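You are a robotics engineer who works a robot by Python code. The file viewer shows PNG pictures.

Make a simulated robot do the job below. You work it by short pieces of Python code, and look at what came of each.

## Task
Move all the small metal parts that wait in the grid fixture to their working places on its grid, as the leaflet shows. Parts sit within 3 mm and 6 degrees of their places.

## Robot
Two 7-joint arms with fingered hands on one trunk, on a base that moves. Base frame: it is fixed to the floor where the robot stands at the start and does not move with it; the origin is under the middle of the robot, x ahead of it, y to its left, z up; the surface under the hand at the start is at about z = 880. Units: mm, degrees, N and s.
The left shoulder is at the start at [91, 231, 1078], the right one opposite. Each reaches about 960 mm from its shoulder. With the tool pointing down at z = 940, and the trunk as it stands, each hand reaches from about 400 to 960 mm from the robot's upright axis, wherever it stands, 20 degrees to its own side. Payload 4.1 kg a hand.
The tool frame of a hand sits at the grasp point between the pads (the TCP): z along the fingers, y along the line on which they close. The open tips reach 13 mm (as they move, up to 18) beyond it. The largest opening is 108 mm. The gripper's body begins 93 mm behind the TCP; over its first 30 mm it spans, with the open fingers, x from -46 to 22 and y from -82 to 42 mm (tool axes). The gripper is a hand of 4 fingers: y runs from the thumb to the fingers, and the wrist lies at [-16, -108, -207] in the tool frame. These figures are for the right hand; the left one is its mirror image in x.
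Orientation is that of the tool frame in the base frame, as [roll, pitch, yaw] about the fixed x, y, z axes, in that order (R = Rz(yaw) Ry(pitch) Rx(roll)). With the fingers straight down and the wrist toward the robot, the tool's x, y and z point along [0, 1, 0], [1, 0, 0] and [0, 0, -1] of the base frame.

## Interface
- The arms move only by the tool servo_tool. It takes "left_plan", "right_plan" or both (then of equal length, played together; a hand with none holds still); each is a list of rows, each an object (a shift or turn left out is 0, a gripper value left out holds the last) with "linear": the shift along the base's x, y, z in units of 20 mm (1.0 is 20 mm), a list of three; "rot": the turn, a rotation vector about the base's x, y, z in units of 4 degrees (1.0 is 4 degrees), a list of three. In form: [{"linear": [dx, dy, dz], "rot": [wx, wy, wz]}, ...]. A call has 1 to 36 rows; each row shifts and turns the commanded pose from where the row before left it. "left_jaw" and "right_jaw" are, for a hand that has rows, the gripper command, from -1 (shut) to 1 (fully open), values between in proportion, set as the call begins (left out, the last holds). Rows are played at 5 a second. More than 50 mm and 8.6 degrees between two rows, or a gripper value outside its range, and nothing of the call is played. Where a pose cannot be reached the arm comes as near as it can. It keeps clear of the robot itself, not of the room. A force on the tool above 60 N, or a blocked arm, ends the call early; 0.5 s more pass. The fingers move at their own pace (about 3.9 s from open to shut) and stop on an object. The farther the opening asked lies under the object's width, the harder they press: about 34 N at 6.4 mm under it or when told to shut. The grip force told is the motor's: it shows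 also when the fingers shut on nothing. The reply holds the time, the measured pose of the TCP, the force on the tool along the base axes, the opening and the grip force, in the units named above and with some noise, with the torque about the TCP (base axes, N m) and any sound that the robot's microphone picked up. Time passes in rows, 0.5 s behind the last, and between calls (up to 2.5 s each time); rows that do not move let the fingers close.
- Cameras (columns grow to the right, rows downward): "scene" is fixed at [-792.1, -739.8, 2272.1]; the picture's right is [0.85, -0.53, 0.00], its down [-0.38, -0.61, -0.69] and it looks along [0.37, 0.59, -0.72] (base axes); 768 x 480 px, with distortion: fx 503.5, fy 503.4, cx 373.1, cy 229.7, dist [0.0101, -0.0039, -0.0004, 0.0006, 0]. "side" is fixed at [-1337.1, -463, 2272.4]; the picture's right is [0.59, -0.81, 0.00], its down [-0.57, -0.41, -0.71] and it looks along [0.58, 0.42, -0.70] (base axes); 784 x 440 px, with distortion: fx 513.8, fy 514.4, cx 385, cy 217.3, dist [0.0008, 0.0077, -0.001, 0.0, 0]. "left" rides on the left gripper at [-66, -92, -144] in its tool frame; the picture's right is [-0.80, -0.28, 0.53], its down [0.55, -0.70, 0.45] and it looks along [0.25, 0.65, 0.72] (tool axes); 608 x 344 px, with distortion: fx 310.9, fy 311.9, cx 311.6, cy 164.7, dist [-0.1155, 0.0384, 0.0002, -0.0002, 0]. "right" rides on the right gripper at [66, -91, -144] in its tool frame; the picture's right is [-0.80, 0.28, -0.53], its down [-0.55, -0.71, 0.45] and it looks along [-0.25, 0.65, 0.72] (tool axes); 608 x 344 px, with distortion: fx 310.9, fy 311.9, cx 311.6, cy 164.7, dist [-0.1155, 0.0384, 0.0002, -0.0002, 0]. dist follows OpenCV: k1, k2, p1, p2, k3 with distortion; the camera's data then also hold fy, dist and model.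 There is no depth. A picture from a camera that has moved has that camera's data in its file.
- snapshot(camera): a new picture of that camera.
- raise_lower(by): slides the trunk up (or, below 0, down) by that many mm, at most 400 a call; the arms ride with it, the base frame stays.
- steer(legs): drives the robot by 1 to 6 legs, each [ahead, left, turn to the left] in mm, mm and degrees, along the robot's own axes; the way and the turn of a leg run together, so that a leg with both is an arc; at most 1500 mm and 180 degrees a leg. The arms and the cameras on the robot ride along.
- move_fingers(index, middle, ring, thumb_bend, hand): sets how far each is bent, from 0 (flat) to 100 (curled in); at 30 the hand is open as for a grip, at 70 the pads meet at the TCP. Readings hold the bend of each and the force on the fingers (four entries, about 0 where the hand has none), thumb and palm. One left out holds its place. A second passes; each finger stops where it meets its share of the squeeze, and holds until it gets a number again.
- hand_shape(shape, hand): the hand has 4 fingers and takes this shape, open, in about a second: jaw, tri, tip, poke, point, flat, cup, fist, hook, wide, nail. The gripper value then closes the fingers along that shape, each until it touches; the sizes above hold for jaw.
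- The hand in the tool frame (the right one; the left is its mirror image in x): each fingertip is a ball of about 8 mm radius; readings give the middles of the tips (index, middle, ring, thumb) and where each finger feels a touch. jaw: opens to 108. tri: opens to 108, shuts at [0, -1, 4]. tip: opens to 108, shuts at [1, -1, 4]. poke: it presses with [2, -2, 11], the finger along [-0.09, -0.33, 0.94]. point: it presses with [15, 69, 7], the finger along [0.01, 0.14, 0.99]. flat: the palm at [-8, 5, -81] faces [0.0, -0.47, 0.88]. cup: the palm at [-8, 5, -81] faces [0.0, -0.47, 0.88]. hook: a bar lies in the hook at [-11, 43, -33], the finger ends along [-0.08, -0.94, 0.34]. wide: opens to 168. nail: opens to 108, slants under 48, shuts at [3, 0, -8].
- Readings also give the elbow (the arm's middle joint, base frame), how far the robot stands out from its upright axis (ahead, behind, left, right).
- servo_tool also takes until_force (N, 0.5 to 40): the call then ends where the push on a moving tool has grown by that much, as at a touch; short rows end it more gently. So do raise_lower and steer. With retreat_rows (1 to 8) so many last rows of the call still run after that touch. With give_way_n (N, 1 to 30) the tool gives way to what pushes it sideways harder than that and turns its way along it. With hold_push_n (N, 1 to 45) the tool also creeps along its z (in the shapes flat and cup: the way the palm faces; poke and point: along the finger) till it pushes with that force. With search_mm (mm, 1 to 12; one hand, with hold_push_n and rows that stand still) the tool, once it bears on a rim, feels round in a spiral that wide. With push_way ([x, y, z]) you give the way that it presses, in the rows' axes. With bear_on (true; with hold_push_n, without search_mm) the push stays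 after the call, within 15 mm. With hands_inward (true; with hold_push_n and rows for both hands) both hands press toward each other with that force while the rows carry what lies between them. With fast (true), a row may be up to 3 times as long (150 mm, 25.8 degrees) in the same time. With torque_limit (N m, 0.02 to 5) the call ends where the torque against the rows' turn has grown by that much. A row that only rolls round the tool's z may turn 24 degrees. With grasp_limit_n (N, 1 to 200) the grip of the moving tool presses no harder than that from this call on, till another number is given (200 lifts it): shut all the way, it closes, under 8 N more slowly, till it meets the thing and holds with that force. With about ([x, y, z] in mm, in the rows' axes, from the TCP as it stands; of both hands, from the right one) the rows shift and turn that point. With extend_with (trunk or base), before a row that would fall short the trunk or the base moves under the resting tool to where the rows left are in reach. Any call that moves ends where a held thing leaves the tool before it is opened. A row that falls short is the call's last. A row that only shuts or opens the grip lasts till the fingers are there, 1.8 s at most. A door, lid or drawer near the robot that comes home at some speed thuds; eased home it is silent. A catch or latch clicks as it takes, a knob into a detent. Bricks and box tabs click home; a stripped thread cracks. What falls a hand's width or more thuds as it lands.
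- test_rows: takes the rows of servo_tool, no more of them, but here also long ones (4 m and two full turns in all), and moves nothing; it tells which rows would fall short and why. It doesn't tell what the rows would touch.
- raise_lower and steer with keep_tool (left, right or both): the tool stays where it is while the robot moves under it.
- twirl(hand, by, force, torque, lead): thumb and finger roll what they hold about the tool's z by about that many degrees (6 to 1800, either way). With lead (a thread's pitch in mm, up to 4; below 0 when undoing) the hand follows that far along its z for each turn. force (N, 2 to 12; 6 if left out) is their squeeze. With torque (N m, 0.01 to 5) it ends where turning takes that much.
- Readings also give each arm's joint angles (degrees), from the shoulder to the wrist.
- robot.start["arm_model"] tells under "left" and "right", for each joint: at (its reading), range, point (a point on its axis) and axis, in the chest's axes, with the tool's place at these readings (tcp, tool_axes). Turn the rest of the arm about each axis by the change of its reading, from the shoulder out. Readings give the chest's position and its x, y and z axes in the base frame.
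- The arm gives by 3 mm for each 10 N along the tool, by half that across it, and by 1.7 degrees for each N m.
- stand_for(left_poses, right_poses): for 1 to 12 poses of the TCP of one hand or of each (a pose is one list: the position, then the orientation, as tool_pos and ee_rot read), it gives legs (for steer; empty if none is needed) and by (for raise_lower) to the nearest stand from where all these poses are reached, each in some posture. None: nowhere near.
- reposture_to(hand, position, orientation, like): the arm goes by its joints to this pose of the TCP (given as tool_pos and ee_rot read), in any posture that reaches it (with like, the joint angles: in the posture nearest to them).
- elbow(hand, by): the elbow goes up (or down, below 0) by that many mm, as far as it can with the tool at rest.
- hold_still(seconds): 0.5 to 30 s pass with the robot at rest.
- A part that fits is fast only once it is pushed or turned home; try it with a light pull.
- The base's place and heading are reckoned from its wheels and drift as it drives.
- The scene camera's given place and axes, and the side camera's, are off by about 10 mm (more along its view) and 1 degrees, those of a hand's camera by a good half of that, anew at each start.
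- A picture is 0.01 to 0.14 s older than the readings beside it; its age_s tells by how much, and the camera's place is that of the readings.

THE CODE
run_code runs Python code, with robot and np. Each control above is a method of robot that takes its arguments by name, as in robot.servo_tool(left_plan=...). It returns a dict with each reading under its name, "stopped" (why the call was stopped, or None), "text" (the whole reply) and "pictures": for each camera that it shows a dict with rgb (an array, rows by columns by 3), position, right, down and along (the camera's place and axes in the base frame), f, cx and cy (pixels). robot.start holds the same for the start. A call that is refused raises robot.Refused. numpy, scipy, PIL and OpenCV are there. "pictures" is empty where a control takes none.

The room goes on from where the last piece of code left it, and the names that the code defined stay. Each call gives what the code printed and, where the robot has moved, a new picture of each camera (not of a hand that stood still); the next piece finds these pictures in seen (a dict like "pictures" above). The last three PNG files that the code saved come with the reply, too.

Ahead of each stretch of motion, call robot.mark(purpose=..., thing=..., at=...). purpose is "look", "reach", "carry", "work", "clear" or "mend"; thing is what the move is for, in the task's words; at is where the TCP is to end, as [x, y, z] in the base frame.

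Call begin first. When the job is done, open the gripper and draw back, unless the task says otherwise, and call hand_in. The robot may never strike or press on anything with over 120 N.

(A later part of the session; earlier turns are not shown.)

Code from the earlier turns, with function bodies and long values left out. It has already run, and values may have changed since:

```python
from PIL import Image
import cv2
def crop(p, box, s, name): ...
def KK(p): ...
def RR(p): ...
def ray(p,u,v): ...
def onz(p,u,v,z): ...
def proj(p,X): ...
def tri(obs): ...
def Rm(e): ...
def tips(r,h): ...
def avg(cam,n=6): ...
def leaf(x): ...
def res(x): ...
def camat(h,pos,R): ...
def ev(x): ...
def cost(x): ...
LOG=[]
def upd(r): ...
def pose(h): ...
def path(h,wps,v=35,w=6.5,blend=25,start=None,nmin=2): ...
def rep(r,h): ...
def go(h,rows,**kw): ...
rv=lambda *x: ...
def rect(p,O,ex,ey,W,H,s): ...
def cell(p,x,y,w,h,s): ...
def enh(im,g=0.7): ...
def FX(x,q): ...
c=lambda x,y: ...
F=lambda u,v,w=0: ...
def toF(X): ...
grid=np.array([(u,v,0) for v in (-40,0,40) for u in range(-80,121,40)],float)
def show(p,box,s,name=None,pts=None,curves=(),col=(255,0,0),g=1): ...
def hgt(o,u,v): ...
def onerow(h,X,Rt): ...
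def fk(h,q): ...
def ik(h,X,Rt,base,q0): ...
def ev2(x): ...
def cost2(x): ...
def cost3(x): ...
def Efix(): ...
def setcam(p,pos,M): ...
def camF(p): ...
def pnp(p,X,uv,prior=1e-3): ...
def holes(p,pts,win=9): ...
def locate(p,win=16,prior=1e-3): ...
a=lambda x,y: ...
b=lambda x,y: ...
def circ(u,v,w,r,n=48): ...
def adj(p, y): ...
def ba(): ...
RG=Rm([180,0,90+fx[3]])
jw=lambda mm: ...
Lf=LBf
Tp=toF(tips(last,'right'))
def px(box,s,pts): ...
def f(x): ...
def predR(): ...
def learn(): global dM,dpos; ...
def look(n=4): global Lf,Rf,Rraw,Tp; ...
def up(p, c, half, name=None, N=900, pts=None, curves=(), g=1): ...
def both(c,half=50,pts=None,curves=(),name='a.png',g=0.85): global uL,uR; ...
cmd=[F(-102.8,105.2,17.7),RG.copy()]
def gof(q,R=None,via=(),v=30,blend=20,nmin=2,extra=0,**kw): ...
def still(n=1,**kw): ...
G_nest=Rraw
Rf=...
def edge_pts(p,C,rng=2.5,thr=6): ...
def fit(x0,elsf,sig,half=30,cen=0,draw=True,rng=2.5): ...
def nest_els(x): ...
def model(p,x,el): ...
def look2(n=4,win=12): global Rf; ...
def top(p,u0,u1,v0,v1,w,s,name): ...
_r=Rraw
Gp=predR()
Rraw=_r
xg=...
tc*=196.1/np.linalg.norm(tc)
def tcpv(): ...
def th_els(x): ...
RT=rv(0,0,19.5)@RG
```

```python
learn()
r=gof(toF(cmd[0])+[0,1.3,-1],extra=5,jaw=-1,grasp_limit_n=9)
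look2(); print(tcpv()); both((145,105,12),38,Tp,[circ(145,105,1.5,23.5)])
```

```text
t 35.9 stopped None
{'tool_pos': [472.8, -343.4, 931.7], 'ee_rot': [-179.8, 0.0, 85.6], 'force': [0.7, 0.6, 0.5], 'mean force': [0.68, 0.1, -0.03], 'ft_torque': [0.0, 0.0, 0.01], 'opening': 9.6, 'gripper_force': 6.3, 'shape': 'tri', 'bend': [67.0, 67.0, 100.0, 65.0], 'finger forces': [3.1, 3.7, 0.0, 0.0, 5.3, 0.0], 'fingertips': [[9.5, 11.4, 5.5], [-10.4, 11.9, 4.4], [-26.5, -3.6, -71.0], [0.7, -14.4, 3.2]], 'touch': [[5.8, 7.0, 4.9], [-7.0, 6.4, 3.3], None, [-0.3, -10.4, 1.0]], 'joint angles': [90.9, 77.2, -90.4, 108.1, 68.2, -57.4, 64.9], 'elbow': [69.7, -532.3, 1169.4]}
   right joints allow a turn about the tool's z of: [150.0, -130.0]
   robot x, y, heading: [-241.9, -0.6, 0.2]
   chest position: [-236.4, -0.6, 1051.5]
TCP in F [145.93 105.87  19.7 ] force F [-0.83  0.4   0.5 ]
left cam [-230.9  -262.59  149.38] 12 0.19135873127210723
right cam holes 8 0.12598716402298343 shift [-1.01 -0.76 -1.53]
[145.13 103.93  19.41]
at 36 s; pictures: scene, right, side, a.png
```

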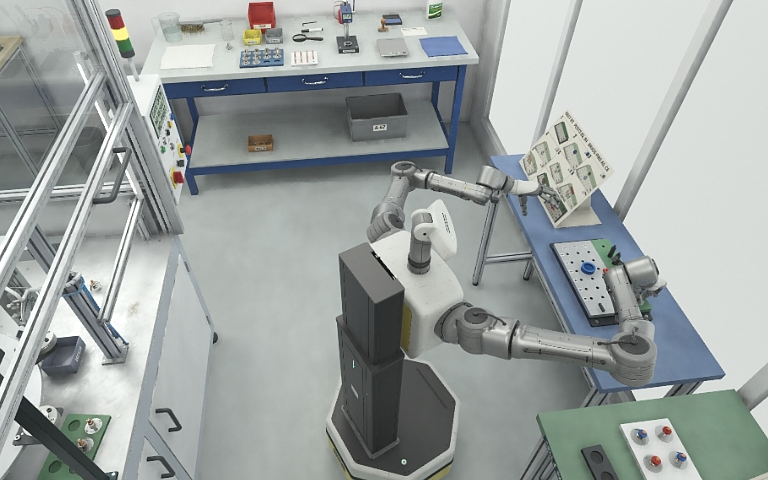

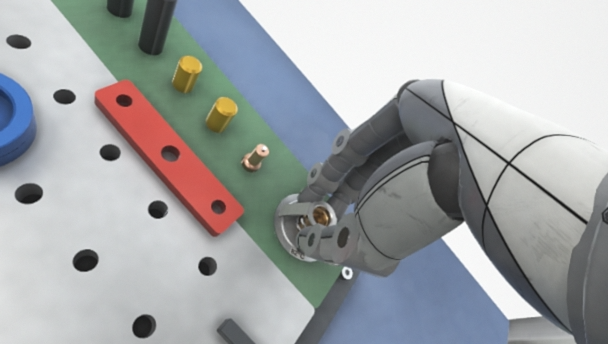

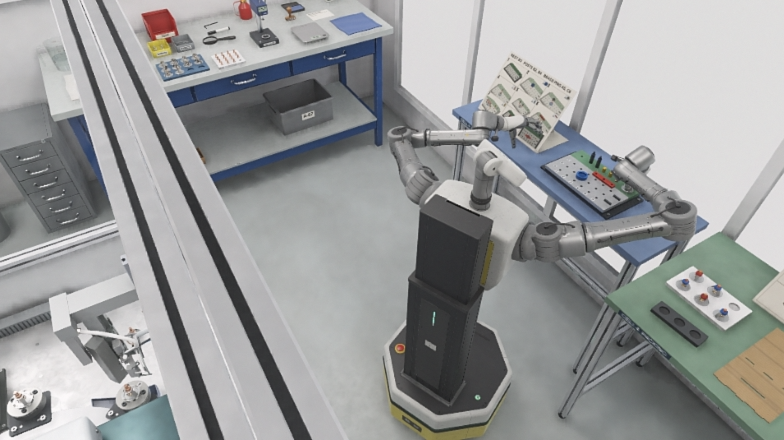

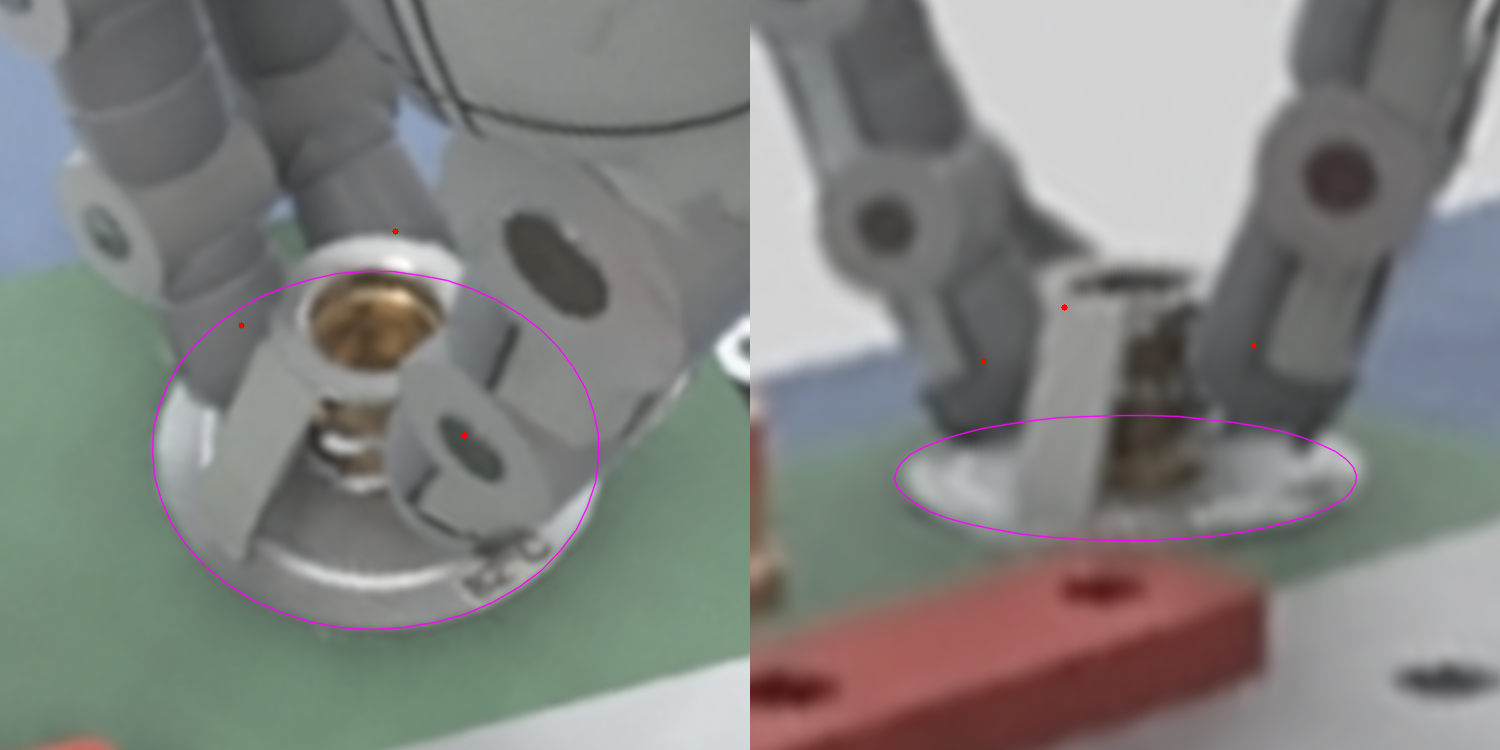

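```python
robot.mark(purpose='carry',thing='round metal body for the nest',at=F(0,0,34).tolist())
c0=toF(cmd[0])
r=gof((1,1,50),R=RG,via=[(c0[0],c0[1],36,RT),(c0[0]-2,c0[1]-3,58,RT),(20,14,62)],v=20,blend=16)
look2(); print(tcpv()); both((0,0,28),38,None,[circ(0,0,15,23),circ(0,0,32,23.5)])
```

```text
t 39.0 stopped None
{'tool_pos': [435.4, -165.9, 963.1], 'ee_rot': [-179.8, 0.3, 66.4], 'force': [0.1, -0.2, 0.7], 'ft_torque': [0.03, 0.03, 0.02], 'opening': 11.3, 'gripper_force': 6.9, 'shape': 'tri', 'bend': [69.0, 67.0, 100.0, 64.0], 'finger forces': [2.4, 3.8, 0.1, 0.0, 5.4, 0.0], 'fingertips': [[9.9, 10.5, 3.7], [-9.1, 13.1, 4.2], [-26.5, -3.6, -71.0], [-0.2, -15.4, 2.8]], 'touch': [[6.3, 6.2, 3.4], [-7.1, 7.1, 3.9], None, [-0.2, -10.2, 2.3]], 'joint angles': [101.2, 58.7, -90.0, 115.0, 68.6, -83.6, 103.7], 'elbow': [152.9, -431.9, 1202.4]}
   right joints allow a turn about the tool's z of: [120.0, -230.0]
   robot x, y, heading: [-241.9, -0.6, 0.2]
   chest position: [-235.5, -0.0, 1051.8]
TCP in F [-1.2  -0.24 51.1 ] force F [0.14 0.17 0.7 ]
left cam [-231.25 -262.78  149.47] 13 0.2606299192256711
right cam holes 11 0.10604764281595297 shift [-6.47  1.02 -1.23]
[-1.39  0.52 51.13]
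at 39 s; pictures: scene, right, side, a.png
```

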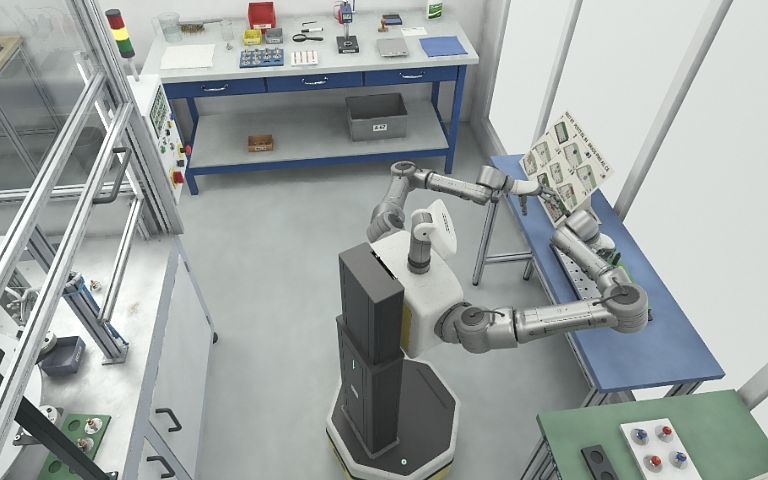

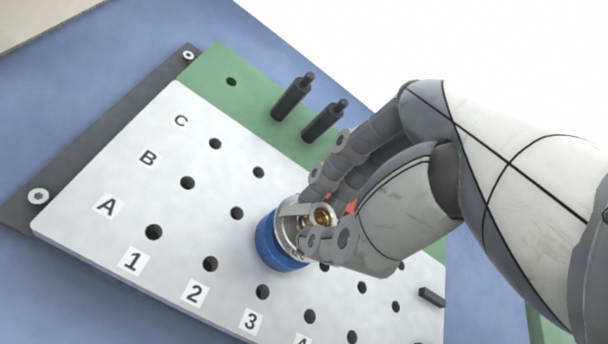

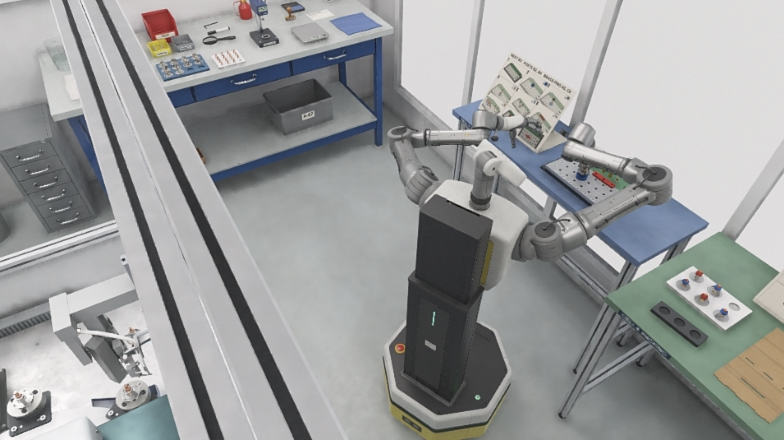

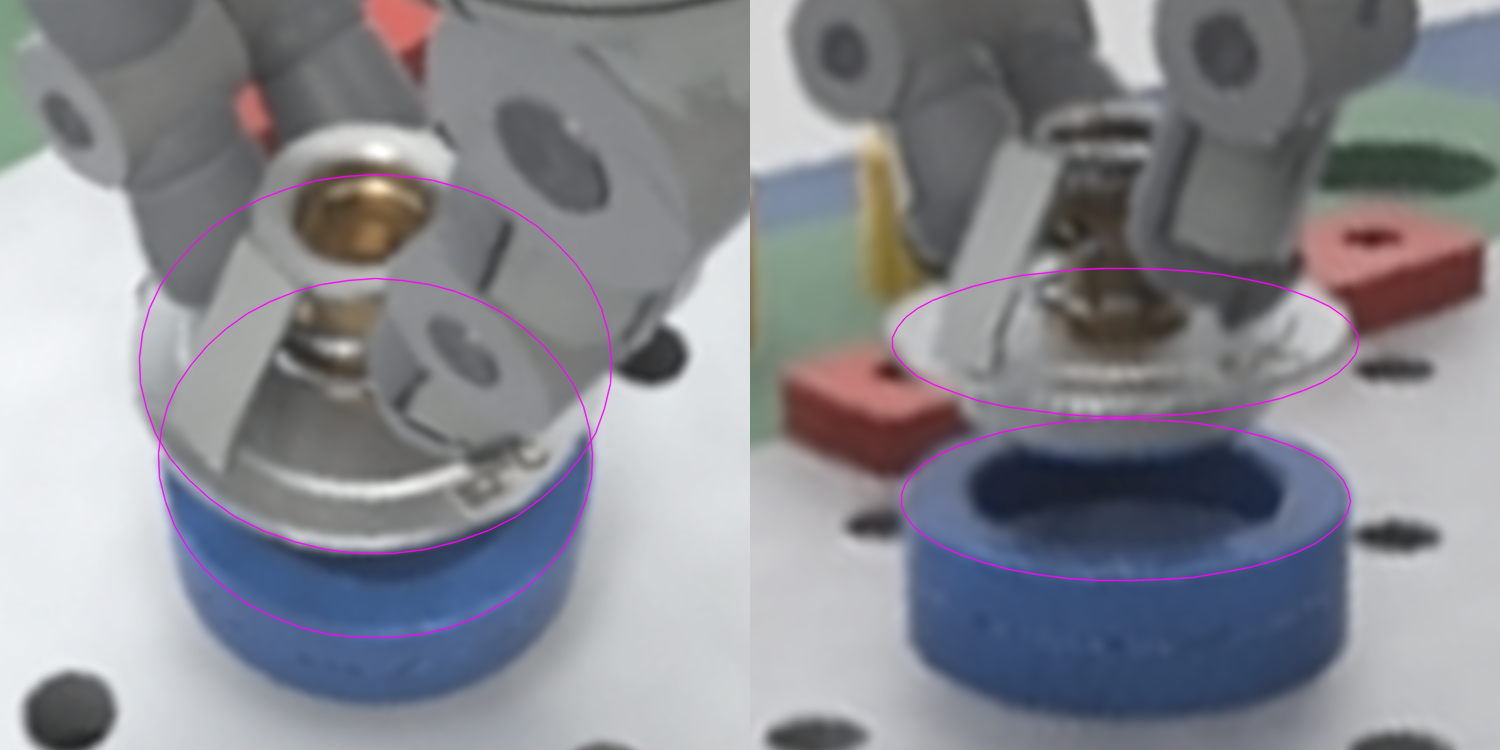

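```python
learn()
def th_els(x):
    return [(Rf,('c',23.5,1,-95,45)),(Rf,('c',6.8,20.3,130,370)),(Rf,('c',10,20.3,160,250)),(Lf,('c',23.5,1,-130,-50)),(Lf,('c',23.5,1,50,130))]
x=fit([-1,0,32,0,0],th_els,[3,3,2,2,2],32,8)
top(Rf,-30,30,-30,30,x[2]+1.5,14,'a.png');
```

```text
fit [-1.24 -0.42 33.3  -2.13  0.81] +- [0.21 0.28 0.23 0.42 0.38] med 0.2904116908159715
at 39 s; pictures: b.png, a.png
```

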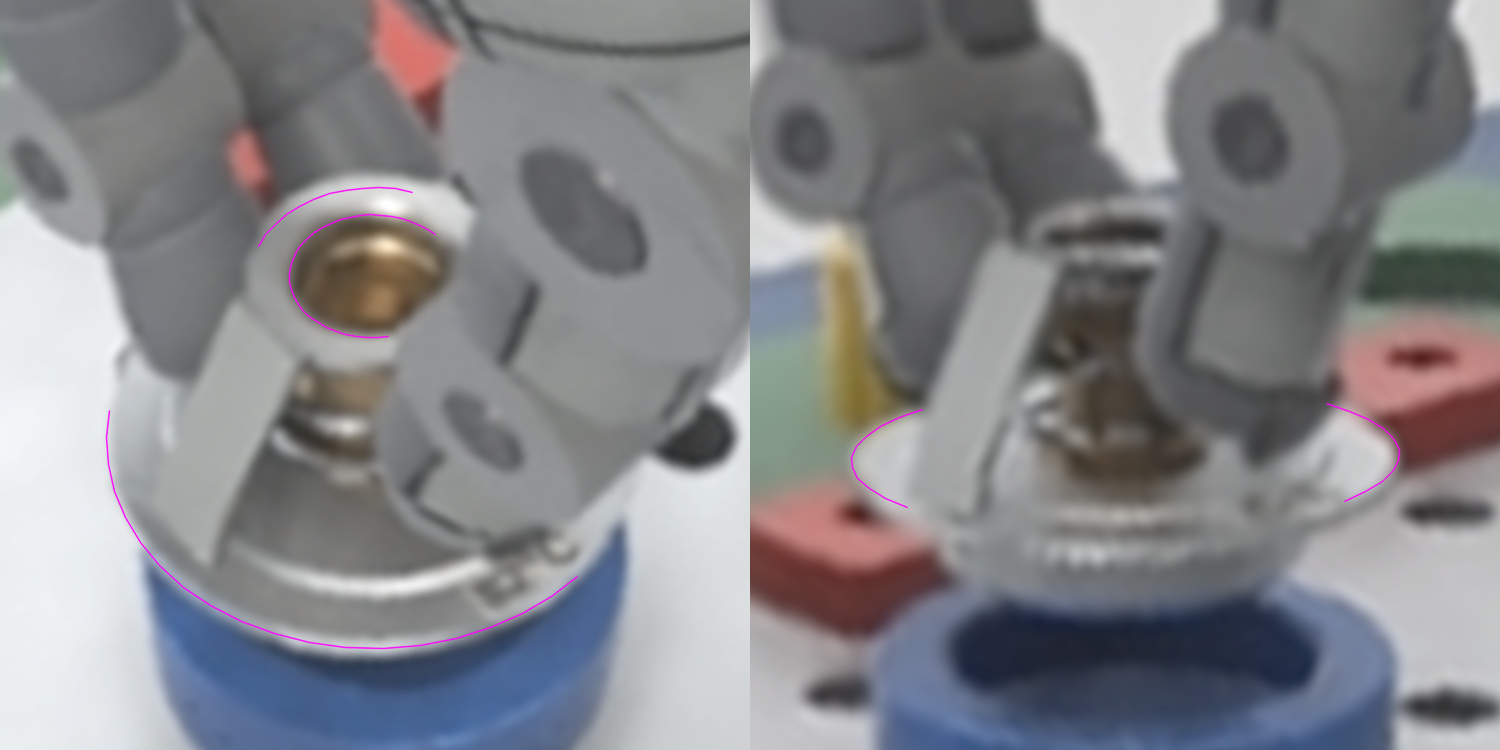

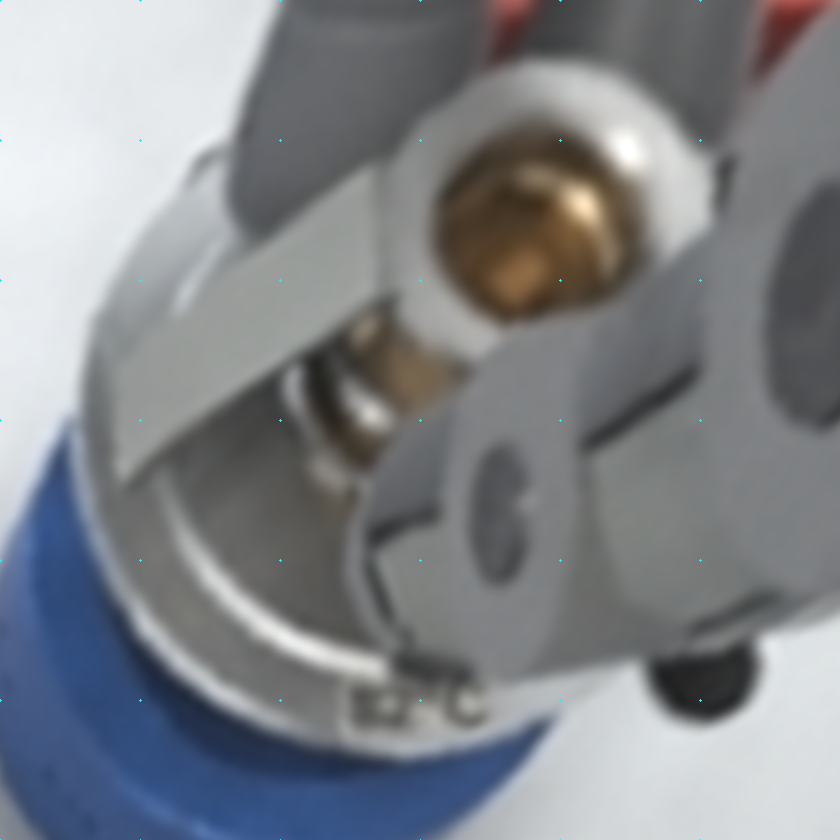

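```python
c0=toF(cmd[0])
r=gof(c0+[1.0,0.5,-19.5],via=[c0+[1.0,0.5,-6]],v=4,blend=3,until_force=3)
look2(); print(tcpv()); both((0,0,22),38,None,[circ(0,0,16.5,23.5),circ(0,0,35.5,6.8)])
```

```text
t 40.9 stopped stopped in row 7 (right hand): the force on the tool changed by as much as was asked; the commanded pose now lies on the row's line, as far along as the tool got
{'tool_pos': [437.4, -167.6, 946.8], 'ee_rot': [-179.7, 0.2, 66.4], 'force': [0.4, 1.1, 1.0], 'ft_torque': [0.0, -0.02, 0.03], 'opening': 11.2, 'gripper_force': 7.1, 'shape': 'tri', 'bend': [68.0, 67.0, 100.0, 64.0], 'finger forces': [2.9, 3.8, 0.0, 0.1, 6.7, 0.1], 'fingertips': [[9.9, 10.5, 3.7], [-9.5, 11.7, 3.8], [-26.5, -3.6, -71.0], [0.0, -14.7, 2.9]], 'touch': [[6.0, 5.6, 3.5], [-8.6, 6.9, 2.9], None, [-1.9, -10.7, 2.1]], 'joint angles': [100.4, 58.5, -91.7, 115.4, 67.0, -82.3, 104.9], 'elbow': [155.7, -434.3, 1198.1]}
   right joints allow a turn about the tool's z of: [120.0, -240.0]
   robot x, y, heading: [-241.9, -0.6, 0.2]
   chest position: [-236.3, 0.9, 1053.4]
   stopped in row 7 (right hand): the force on the tool changed by as much as was asked; the commanded pose now lies on the row's line, as far along as the tool got
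TCP in F [-0.45  2.28 34.8 ] force F [-1.17 -0.08  1.  ]
left cam [-231.54 -262.86  149.18] 13 0.4168118333728401
right cam holes 10 0.11767965117091057 shift [0.36 0.68 0.56]
[-0.45  1.31 35.04]
at 41 s; pictures: scene, right, side, a.png
```

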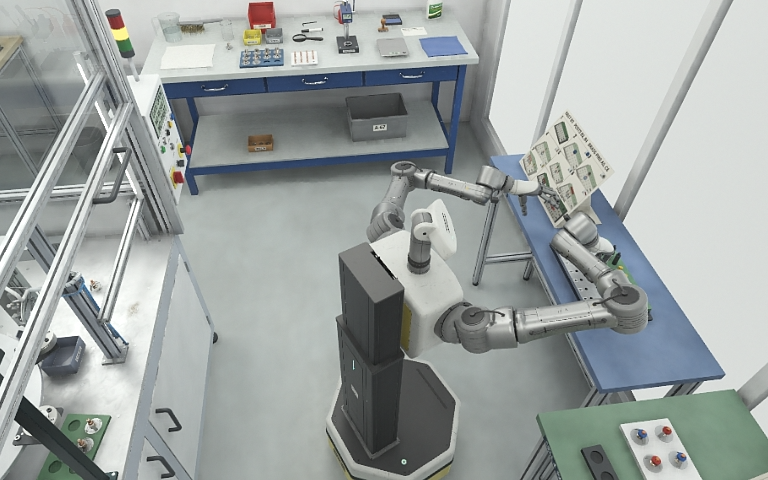

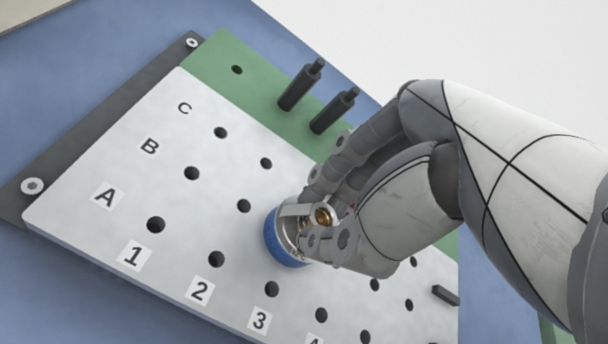

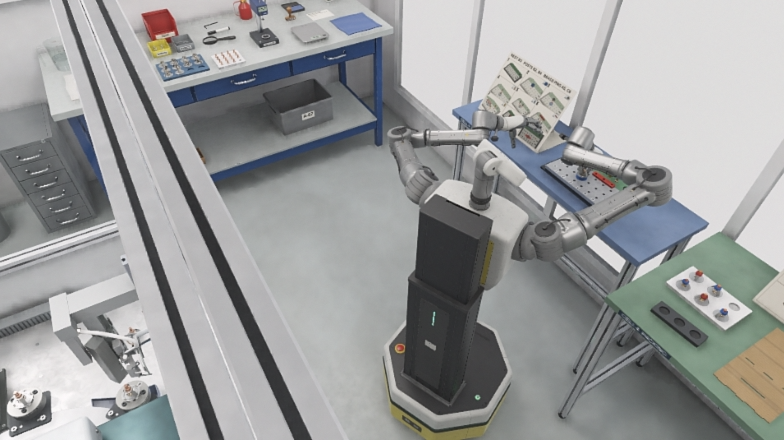

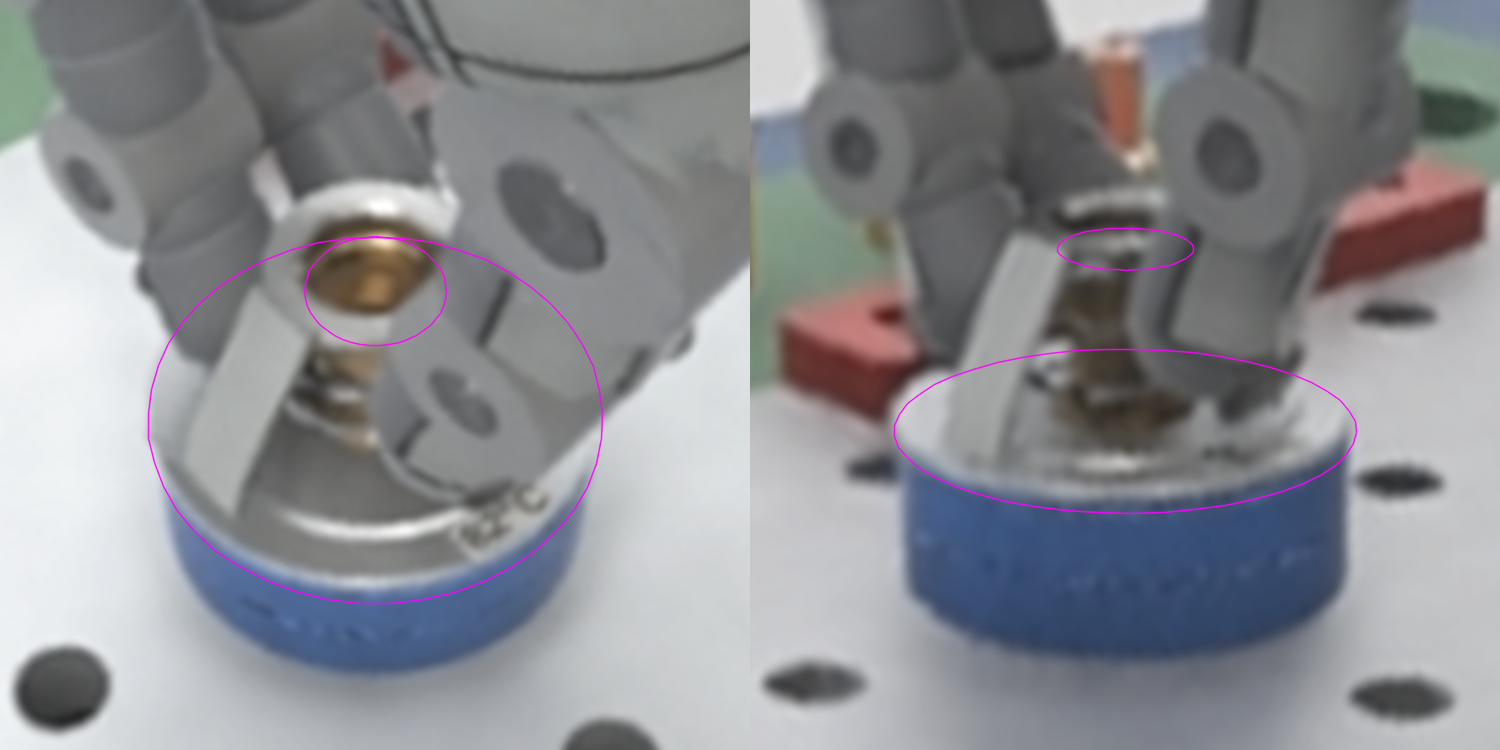

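```python
robot.mark(purpose='clear',thing='round metal body for the nest',at=F(0,2,62).tolist())
cmd[0]=F(*(c0+[1.0,0.5,-16.2])); c0=toF(cmd[0])
r=still(1,jaw=jw(30))
r=gof(c0+[0,0,28],v=14)
look2(); print(tcpv())
def th_els(x):
    return [(Rf,('c',23.5,1.2,-150,30)),(Rf,('c',6.8,x[5],100,400)),(Lf,('c',23.5,1.2,-120,120))]
xt=fit([0,0,15,0,0,20.6],th_els,[3,3,2,2,2,.5],32,8)
```

```text
t 42.5 stopped None
{'tool_pos': [437.5, -168.1, 946.8], 'ee_rot': [-179.8, 0.2, 66.3], 'force': [-1.0, 0.5, 0.1], 'mean force': [-0.17, 0.56, 0.19], 'ft_torque': [0.01, -0.01, 0.0], 'opening': 29.1, 'gripper_force': 0.1, 'shape': 'tri', 'bend': [59.0, 59.0, 95.0, 59.0], 'finger forces': [0.0, 0.0, 0.0, 0.1, 0.0, 0.0], 'fingertips': [[9.0, 22.1, 4.4], [-10.8, 23.2, 5.3], [-27.0, -7.5, -60.1], [-0.9, -23.2, 3.5]], 'joint angles': [100.4, 58.5, -91.7, 115.4, 67.0, -82.3, 104.9], 'elbow': [155.7, -434.3, 1198.1]}
   right joints allow a turn about the tool's z of: [120.0, -240.0]
   robot x, y, heading: [-241.9, -0.6, 0.2]
   chest position: [-236.2, 0.7, 1053.5]
TCP in F [-0.03  2.57 34.8 ] force F [-0.05 -1.12  0.1 ]
t 44.0 stopped None
{'tool_pos': [436.1, -169.1, 974.1], 'ee_rot': [-179.8, 0.2, 66.3], 'force': [-0.3, -0.8, -0.2], 'ft_torque': [-0.03, 0.0, 0.01], 'opening': 29.3, 'gripper_force': 0.1, 'shape': 'tri', 'bend': [59.0, 59.0, 95.0, 59.0], 'finger forces': [0.1, 0.0, 0.1, 0.1, 0.1, 0.0], 'fingertips': [[9.0, 22.1, 4.4], [-10.8, 23.2, 5.3], [-27.0, -7.5, -60.1], [-0.9, -23.2, 3.5]], 'joint angles': [102.4, 59.0, -89.9, 114.5, 69.9, -83.7, 102.8], 'elbow': [152.3, -432.2, 1213.5]}
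   right joints allow a turn about the tool's z of: [120.0, -180.0]
   robot x, y, heading: [-241.9, -0.6, 0.2]
   chest position: [-236.2, 0.7, 1053.5]
TCP in F [ 1.45  1.7  62.1 ] force F [ 0.85  0.05 -0.2 ]
left cam [-231.09 -262.99  149.3 ] 12 0.17592290703816957
right cam holes 12 0.15606754594600752 shift [0.74 0.1  0.48]
[ 0.    1.6  63.04]
fit [ 0.4   0.51 15.34  0.75 -0.54 21.83] +- [0.09 0.11 0.17 0.31 0.33 0.16] med 0.2109632023142964
at 44 s; pictures: scene, right, side, b.png
```

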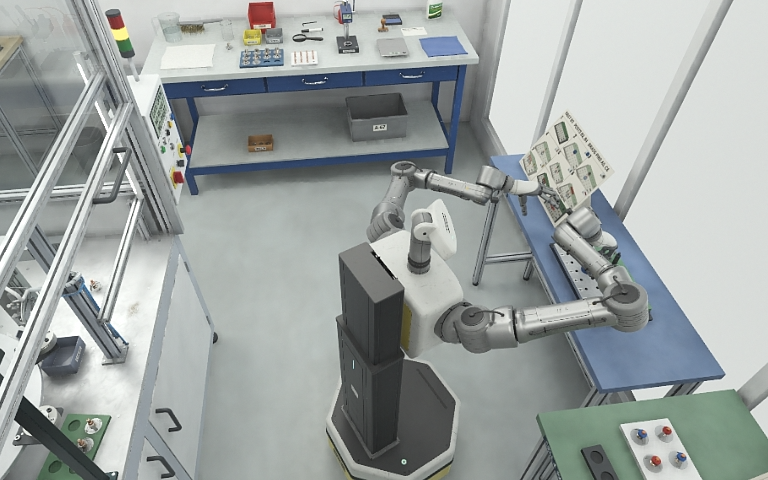

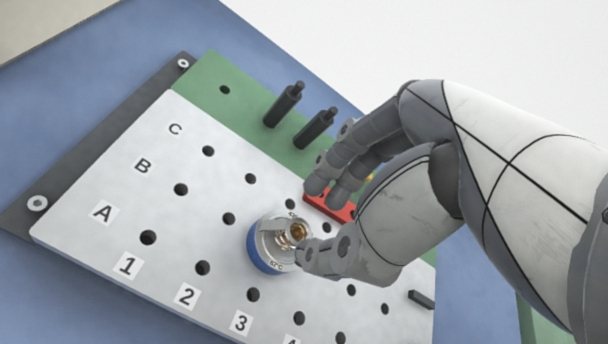

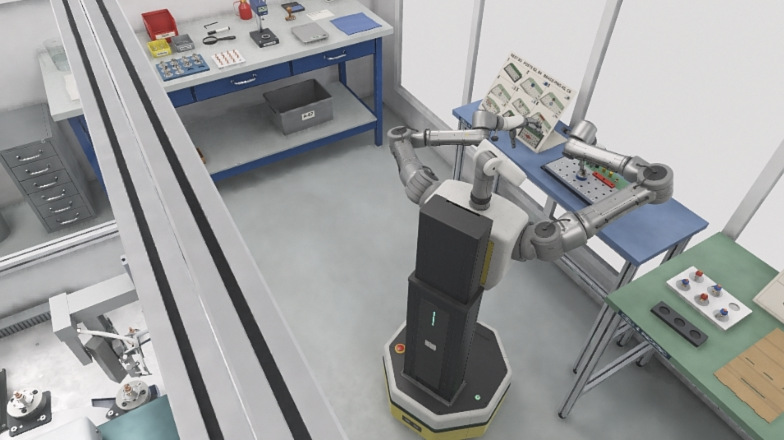

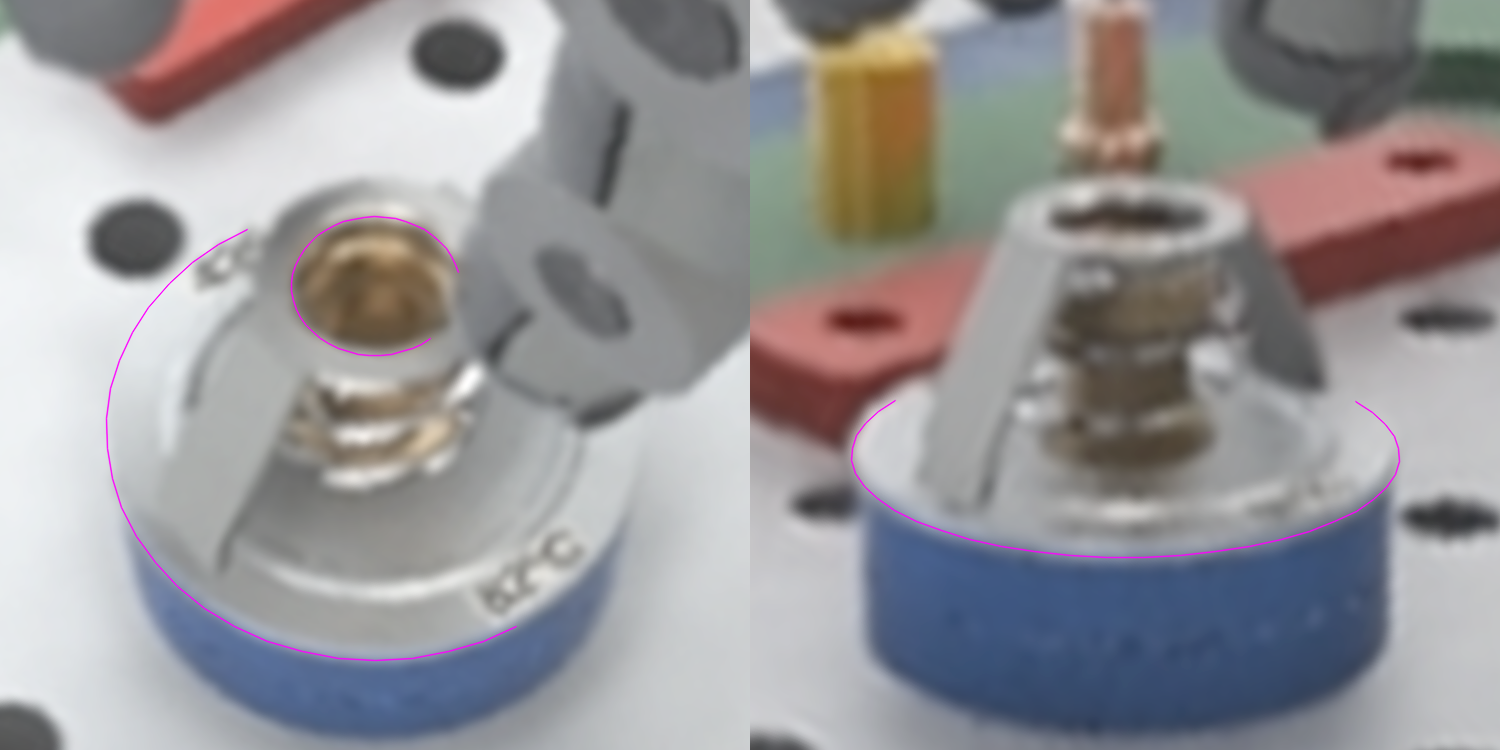

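```python
learn(); TH_R=Rf
robot.mark(purpose='reach',thing='copper pin',at=F(91,105,17).tolist())
r=upd(robot.hand_shape(shape='tip',hand='right'))
r=gof((91.7,105.3,38),via=[(50,60,62),(88,101,52)],v=14,extra=2,jaw=jw(20))
look2(); print(tcpv()); both((90,105,18),30,Tp,[circ(90,105,3,6.5),circ(90,105,18,4.5)])
```

```text
t 47.9 stopped None
{'tool_pos': [494.8, -292.6, 950.1], 'ee_rot': [-179.7, 0.2, 66.4], 'force': [0.4, 0.1, -0.7], 'mean force': [0.33, 0.13, -0.13], 'ft_torque': [0.01, -0.01, 0.0], 'opening': 19.6, 'gripper_force': 0.0, 'shape': 'tip', 'bend': [62.0, 93.0, 95.0, 62.0], 'finger forces': [0.0, 0.0, 0.0, 0.1, 0.1, 0.0], 'fingertips': [[-1.2, 17.6, 4.4], [-10.1, -4.3, -51.3], [-27.0, -7.5, -60.1], [-1.0, -18.4, 3.0]], 'joint angles': [95.8, 66.9, -91.5, 104.1, 66.5, -72.8, 87.2], 'elbow': [121.0, -483.7, 1181.6]}
   right joints allow a turn about the tool's z of: [110.0, -140.0]
   robot x, y, heading: [-241.9, -0.6, 0.2]
   chest position: [-236.0, -1.0, 1054.4]
TCP in F [ 90.58 105.4   38.1 ] force F [-0.25  0.33 -0.7 ]
left cam [-230.71 -262.86  149.12] 12 0.15674854005069488
right cam holes 5 0.20257287709173205 shift [ 1.07 -0.11 -0.28]
[ 90.46 105.29  37.82]
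at 48 s; pictures: scene, right, side, a.png
```

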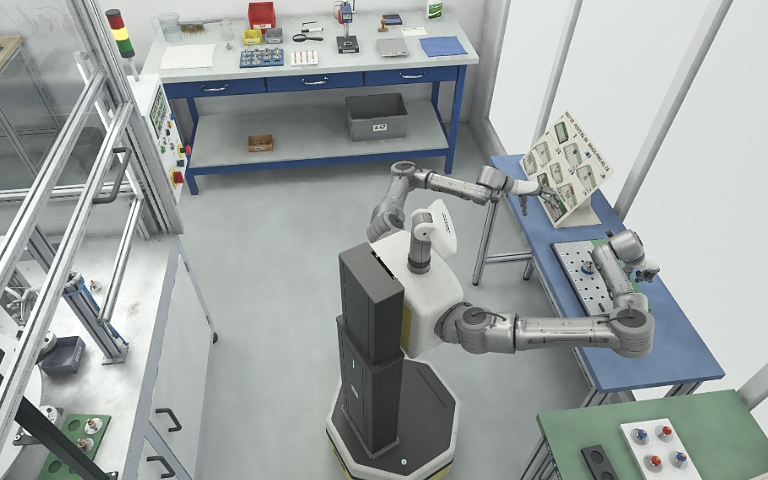

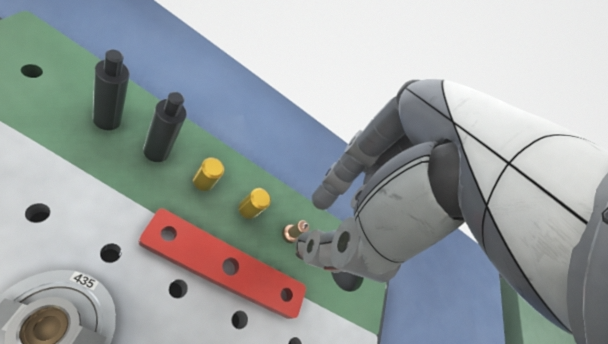

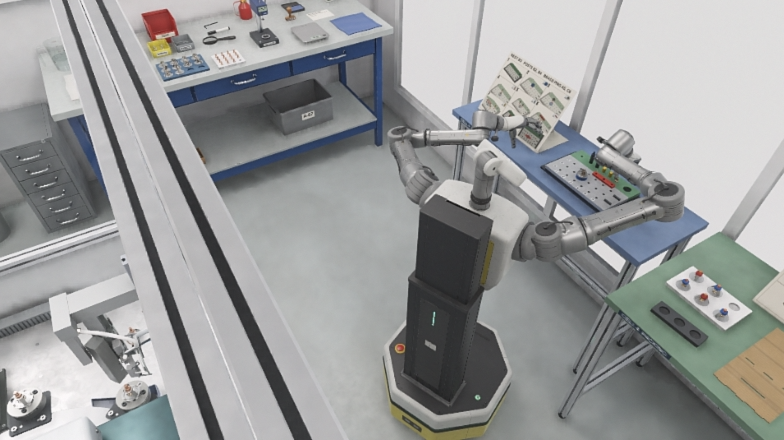

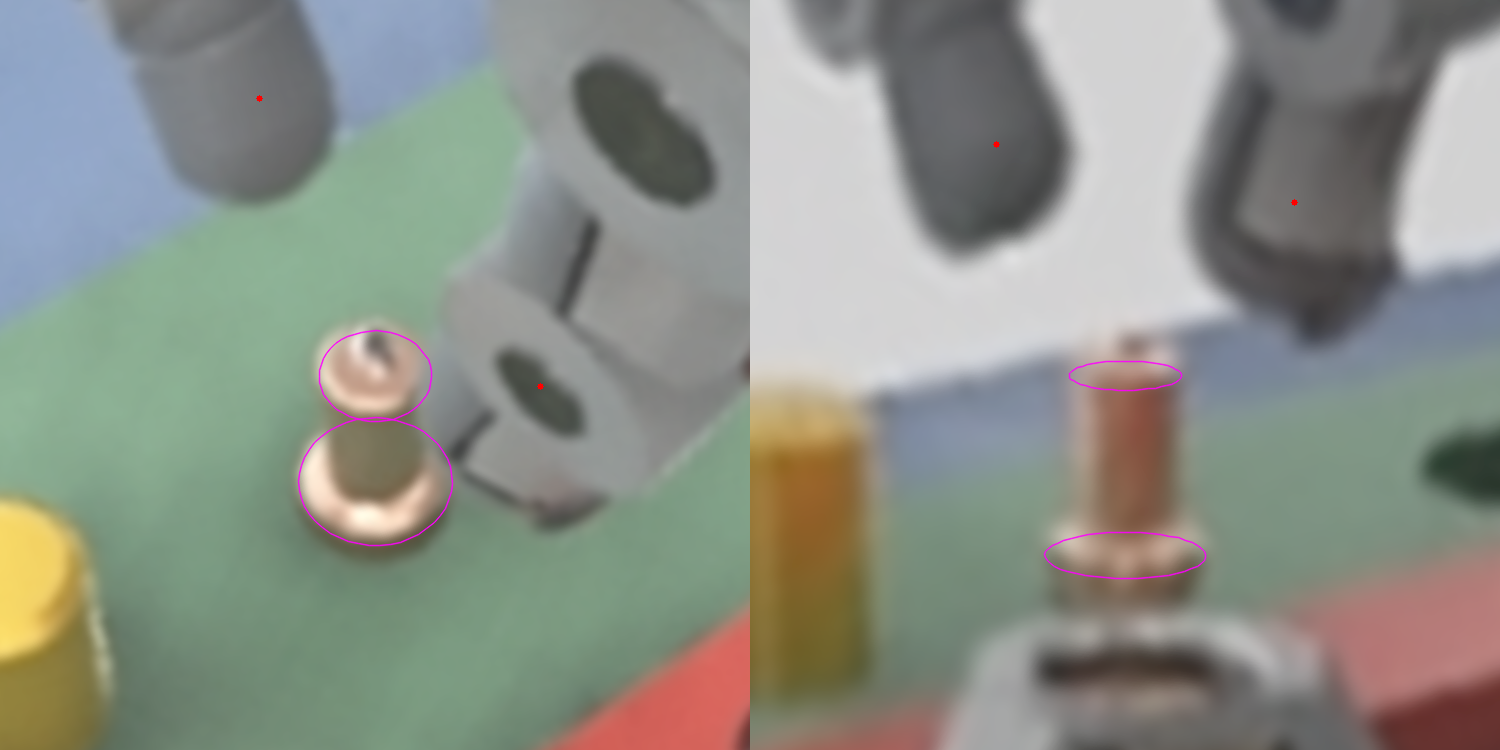

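```python
learn()
d=np.array([89.6,105.0,17.3])-tcpv(); c0=toF(cmd[0])
r=gof(c0+d,v=9)
look2(2); print(tcpv())
d=np.array([89.6,105.0,17.3])-tcpv(); print(d)
if np.abs(d).max()<1.5:
    r=gof(toF(cmd[0])+d,extra=6,jaw=-1,grasp_limit_n=6)
    look2(); print(tcpv())
both((90,105,14),30,Tp,[circ(90,105,3,6.5),circ(90,105,18,4.5)])
```

```text
t 49.4 stopped None
{'tool_pos': [495.8, -292.2, 930.8], 'ee_rot': [-179.7, 0.2, 66.4], 'force': [-0.1, -0.2, -0.1], 'ft_torque': [-0.02, 0.01, 0.0], 'opening': 19.4, 'gripper_force': 0.1, 'shape': 'tip', 'bend': [62.0, 93.0, 95.0, 62.0], 'finger forces': [0.0, 0.0, 0.0, 0.0, 0.1, 0.0], 'fingertips': [[-1.2, 17.6, 4.4], [-10.1, -4.3, -51.3], [-27.0, -7.5, -60.1], [-1.0, -18.4, 3.0]], 'joint angles': [94.7, 66.5, -93.1, 104.7, 64.6, -71.2, 89.0], 'elbow': [123.0, -485.8, 1175.3]}
   right joints allow a turn about the tool's z of: [110.0, -140.0]
   robot x, y, heading: [-241.9, -0.6, 0.2]
   chest position: [-234.7, 0.0, 1054.7]
TCP in F [ 89.8  106.15  18.8 ] force F [ 0.22 -0.01 -0.1 ]
left cam [-230.81 -262.93  149.24] 12 0.1589219679752862
right cam holes 5 0.11710519968152472 shift [-0.42  0.07  0.51]
[ 90.02 104.58  18.28]
[-0.42  0.42 -0.98]
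t 52.0 stopped None
{'tool_pos': [495.9, -292.0, 929.3], 'ee_rot': [-179.8, 0.2, 66.4], 'force': [1.4, -0.4, 0.2], 'mean force': [0.4, -0.57, 0.26], 'ft_torque': [-0.03, -0.02, 0.01], 'opening': 2.5, 'gripper_force': 5.7, 'shape': 'tip', 'bend': [67.0, 100.0, 100.0, 67.0], 'finger forces': [6.6, 0.0, 0.1, 0.0, 5.8, 0.0], 'fingertips': [[1.8, 7.8, 4.8], [-9.6, -2.2, -63.0], [-26.9, -4.8, -70.9], [2.2, -11.6, 3.5]], 'touch': [[1.0, 3.2, 5.0], None, None, [1.3, -5.3, 3.4]], 'joint angles': [94.7, 66.4, -93.1, 104.5, 64.6, -71.2, 89.0], 'elbow': [125.6, -482.4, 1174.5]}
   right joints allow a turn about the tool's z of: [110.0, -140.0]
   robot x, y, heading: [-241.9, -0.6, 0.2]
   chest position: [-234.6, -0.1, 1054.7]
TCP in F [ 89.58 106.16  17.3 ] force F [-0.2   1.44  0.2 ]
left cam [-230.81 -262.84  149.24] 12 0.16121976546233113
right cam holes 5 0.12264920289456406 shift [-2.2   0.42 -0.22]
[ 89.17 105.24  18.  ]
at 52 s; pictures: scene, right, side, a.png
```

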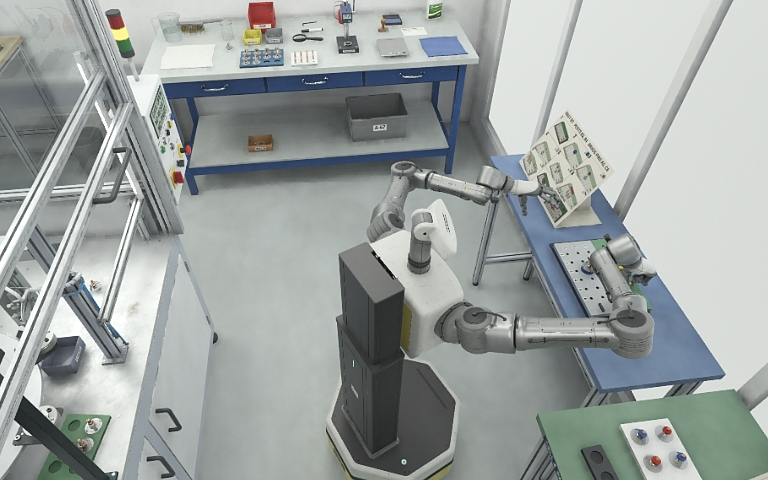

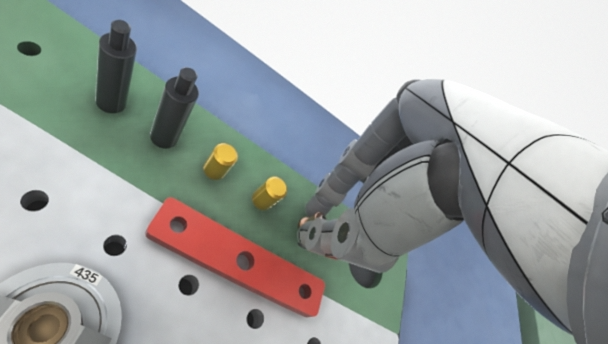

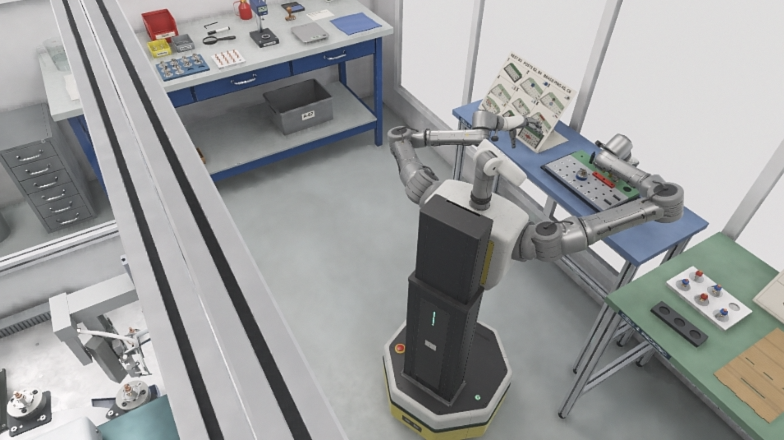

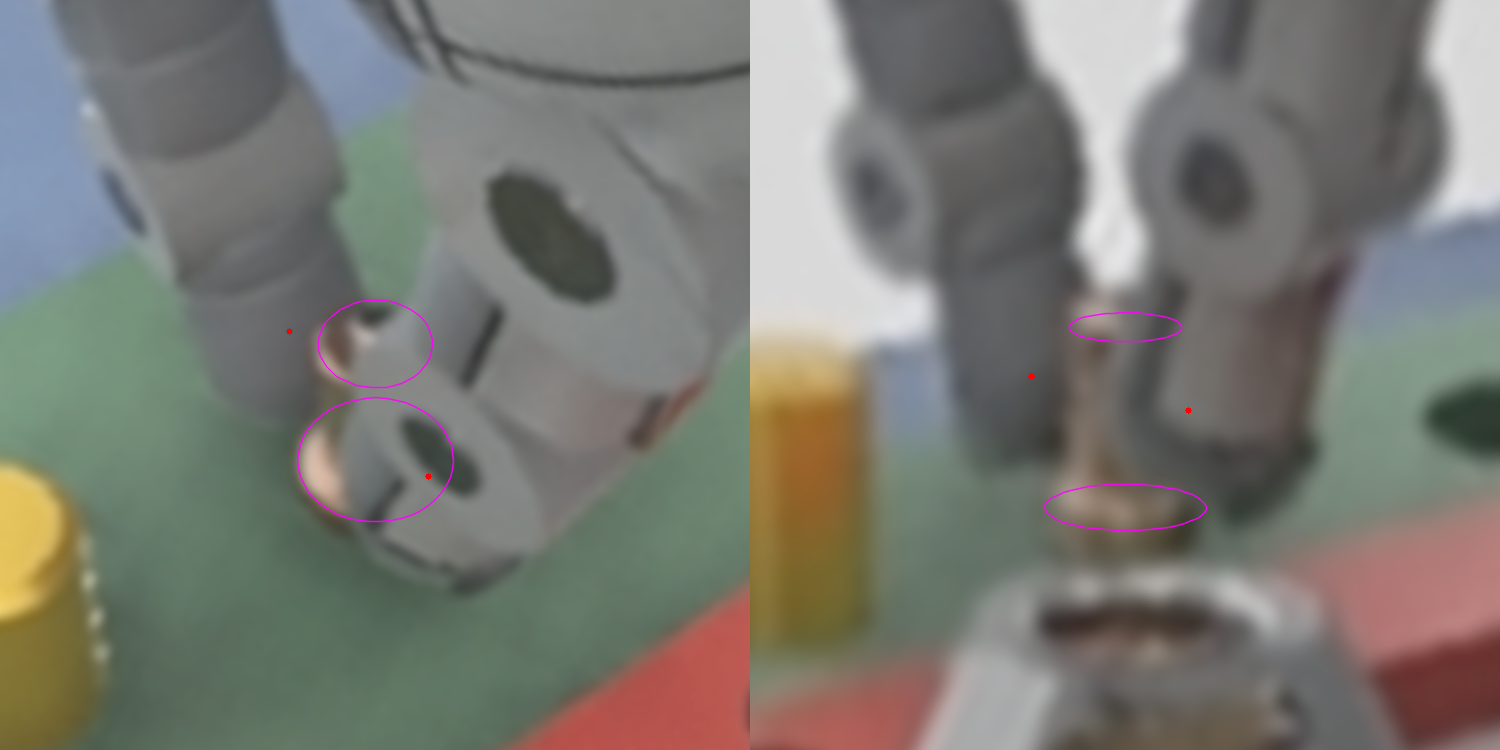

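```python
G_cu=Rf
robot.mark(purpose='carry',thing='copper pin',at=F(0,0,52).tolist())
c0=toF(cmd[0])
r=gof((1.2,0.5,74),via=[(c0[0],c0[1],50),(70,82,76),(12,13,80)],v=17,blend=20)
look2(8); print(tcpv()); both((0,0,52),30,None,[circ(0.2,0.2,37,6.8),circ(0,0,59.5,6.5),circ(0,0,74.5,4.5)])
```

```text
t 55.1 stopped None
{'tool_pos': [436.6, -167.0, 988.0], 'ee_rot': [-179.8, 0.3, 66.3], 'force': [-0.8, -0.1, -0.6], 'ft_torque': [0.01, 0.04, 0.01], 'opening': 2.5, 'gripper_force': 6.1, 'shape': 'tip', 'bend': [68.0, 100.0, 100.0, 67.0], 'finger forces': [6.1, 0.0, 0.0, 0.0, 6.0, 0.1], 'fingertips': [[1.8, 7.8, 4.8], [-9.6, -2.2, -63.0], [-26.9, -4.8, -70.9], [2.2, -11.6, 3.5]], 'touch': [[1.5, 3.6, 5.1], None, None, [1.6, -5.3, 2.9]], 'joint angles': [103.2, 59.2, -88.9, 114.2, 71.1, -84.7, 101.9], 'elbow': [150.7, -434.5, 1217.3]}
   right joints allow a turn about the tool's z of: [120.0, -180.0]
   robot x, y, heading: [-241.9, -0.6, 0.2]
   chest position: [-236.1, 0.8, 1052.7]
TCP in F [-0.68  1.3  76.  ] force F [ 0.42 -0.69 -0.6 ]
left cam [-231.23 -262.95  149.23] 12 0.17274534505200898
right cam holes 13 0.09284490948054402 shift [-0.19  0.36  0.63]
[ 0.16  0.7  75.74]
at 55 s; pictures: scene, right, side, a.png
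```

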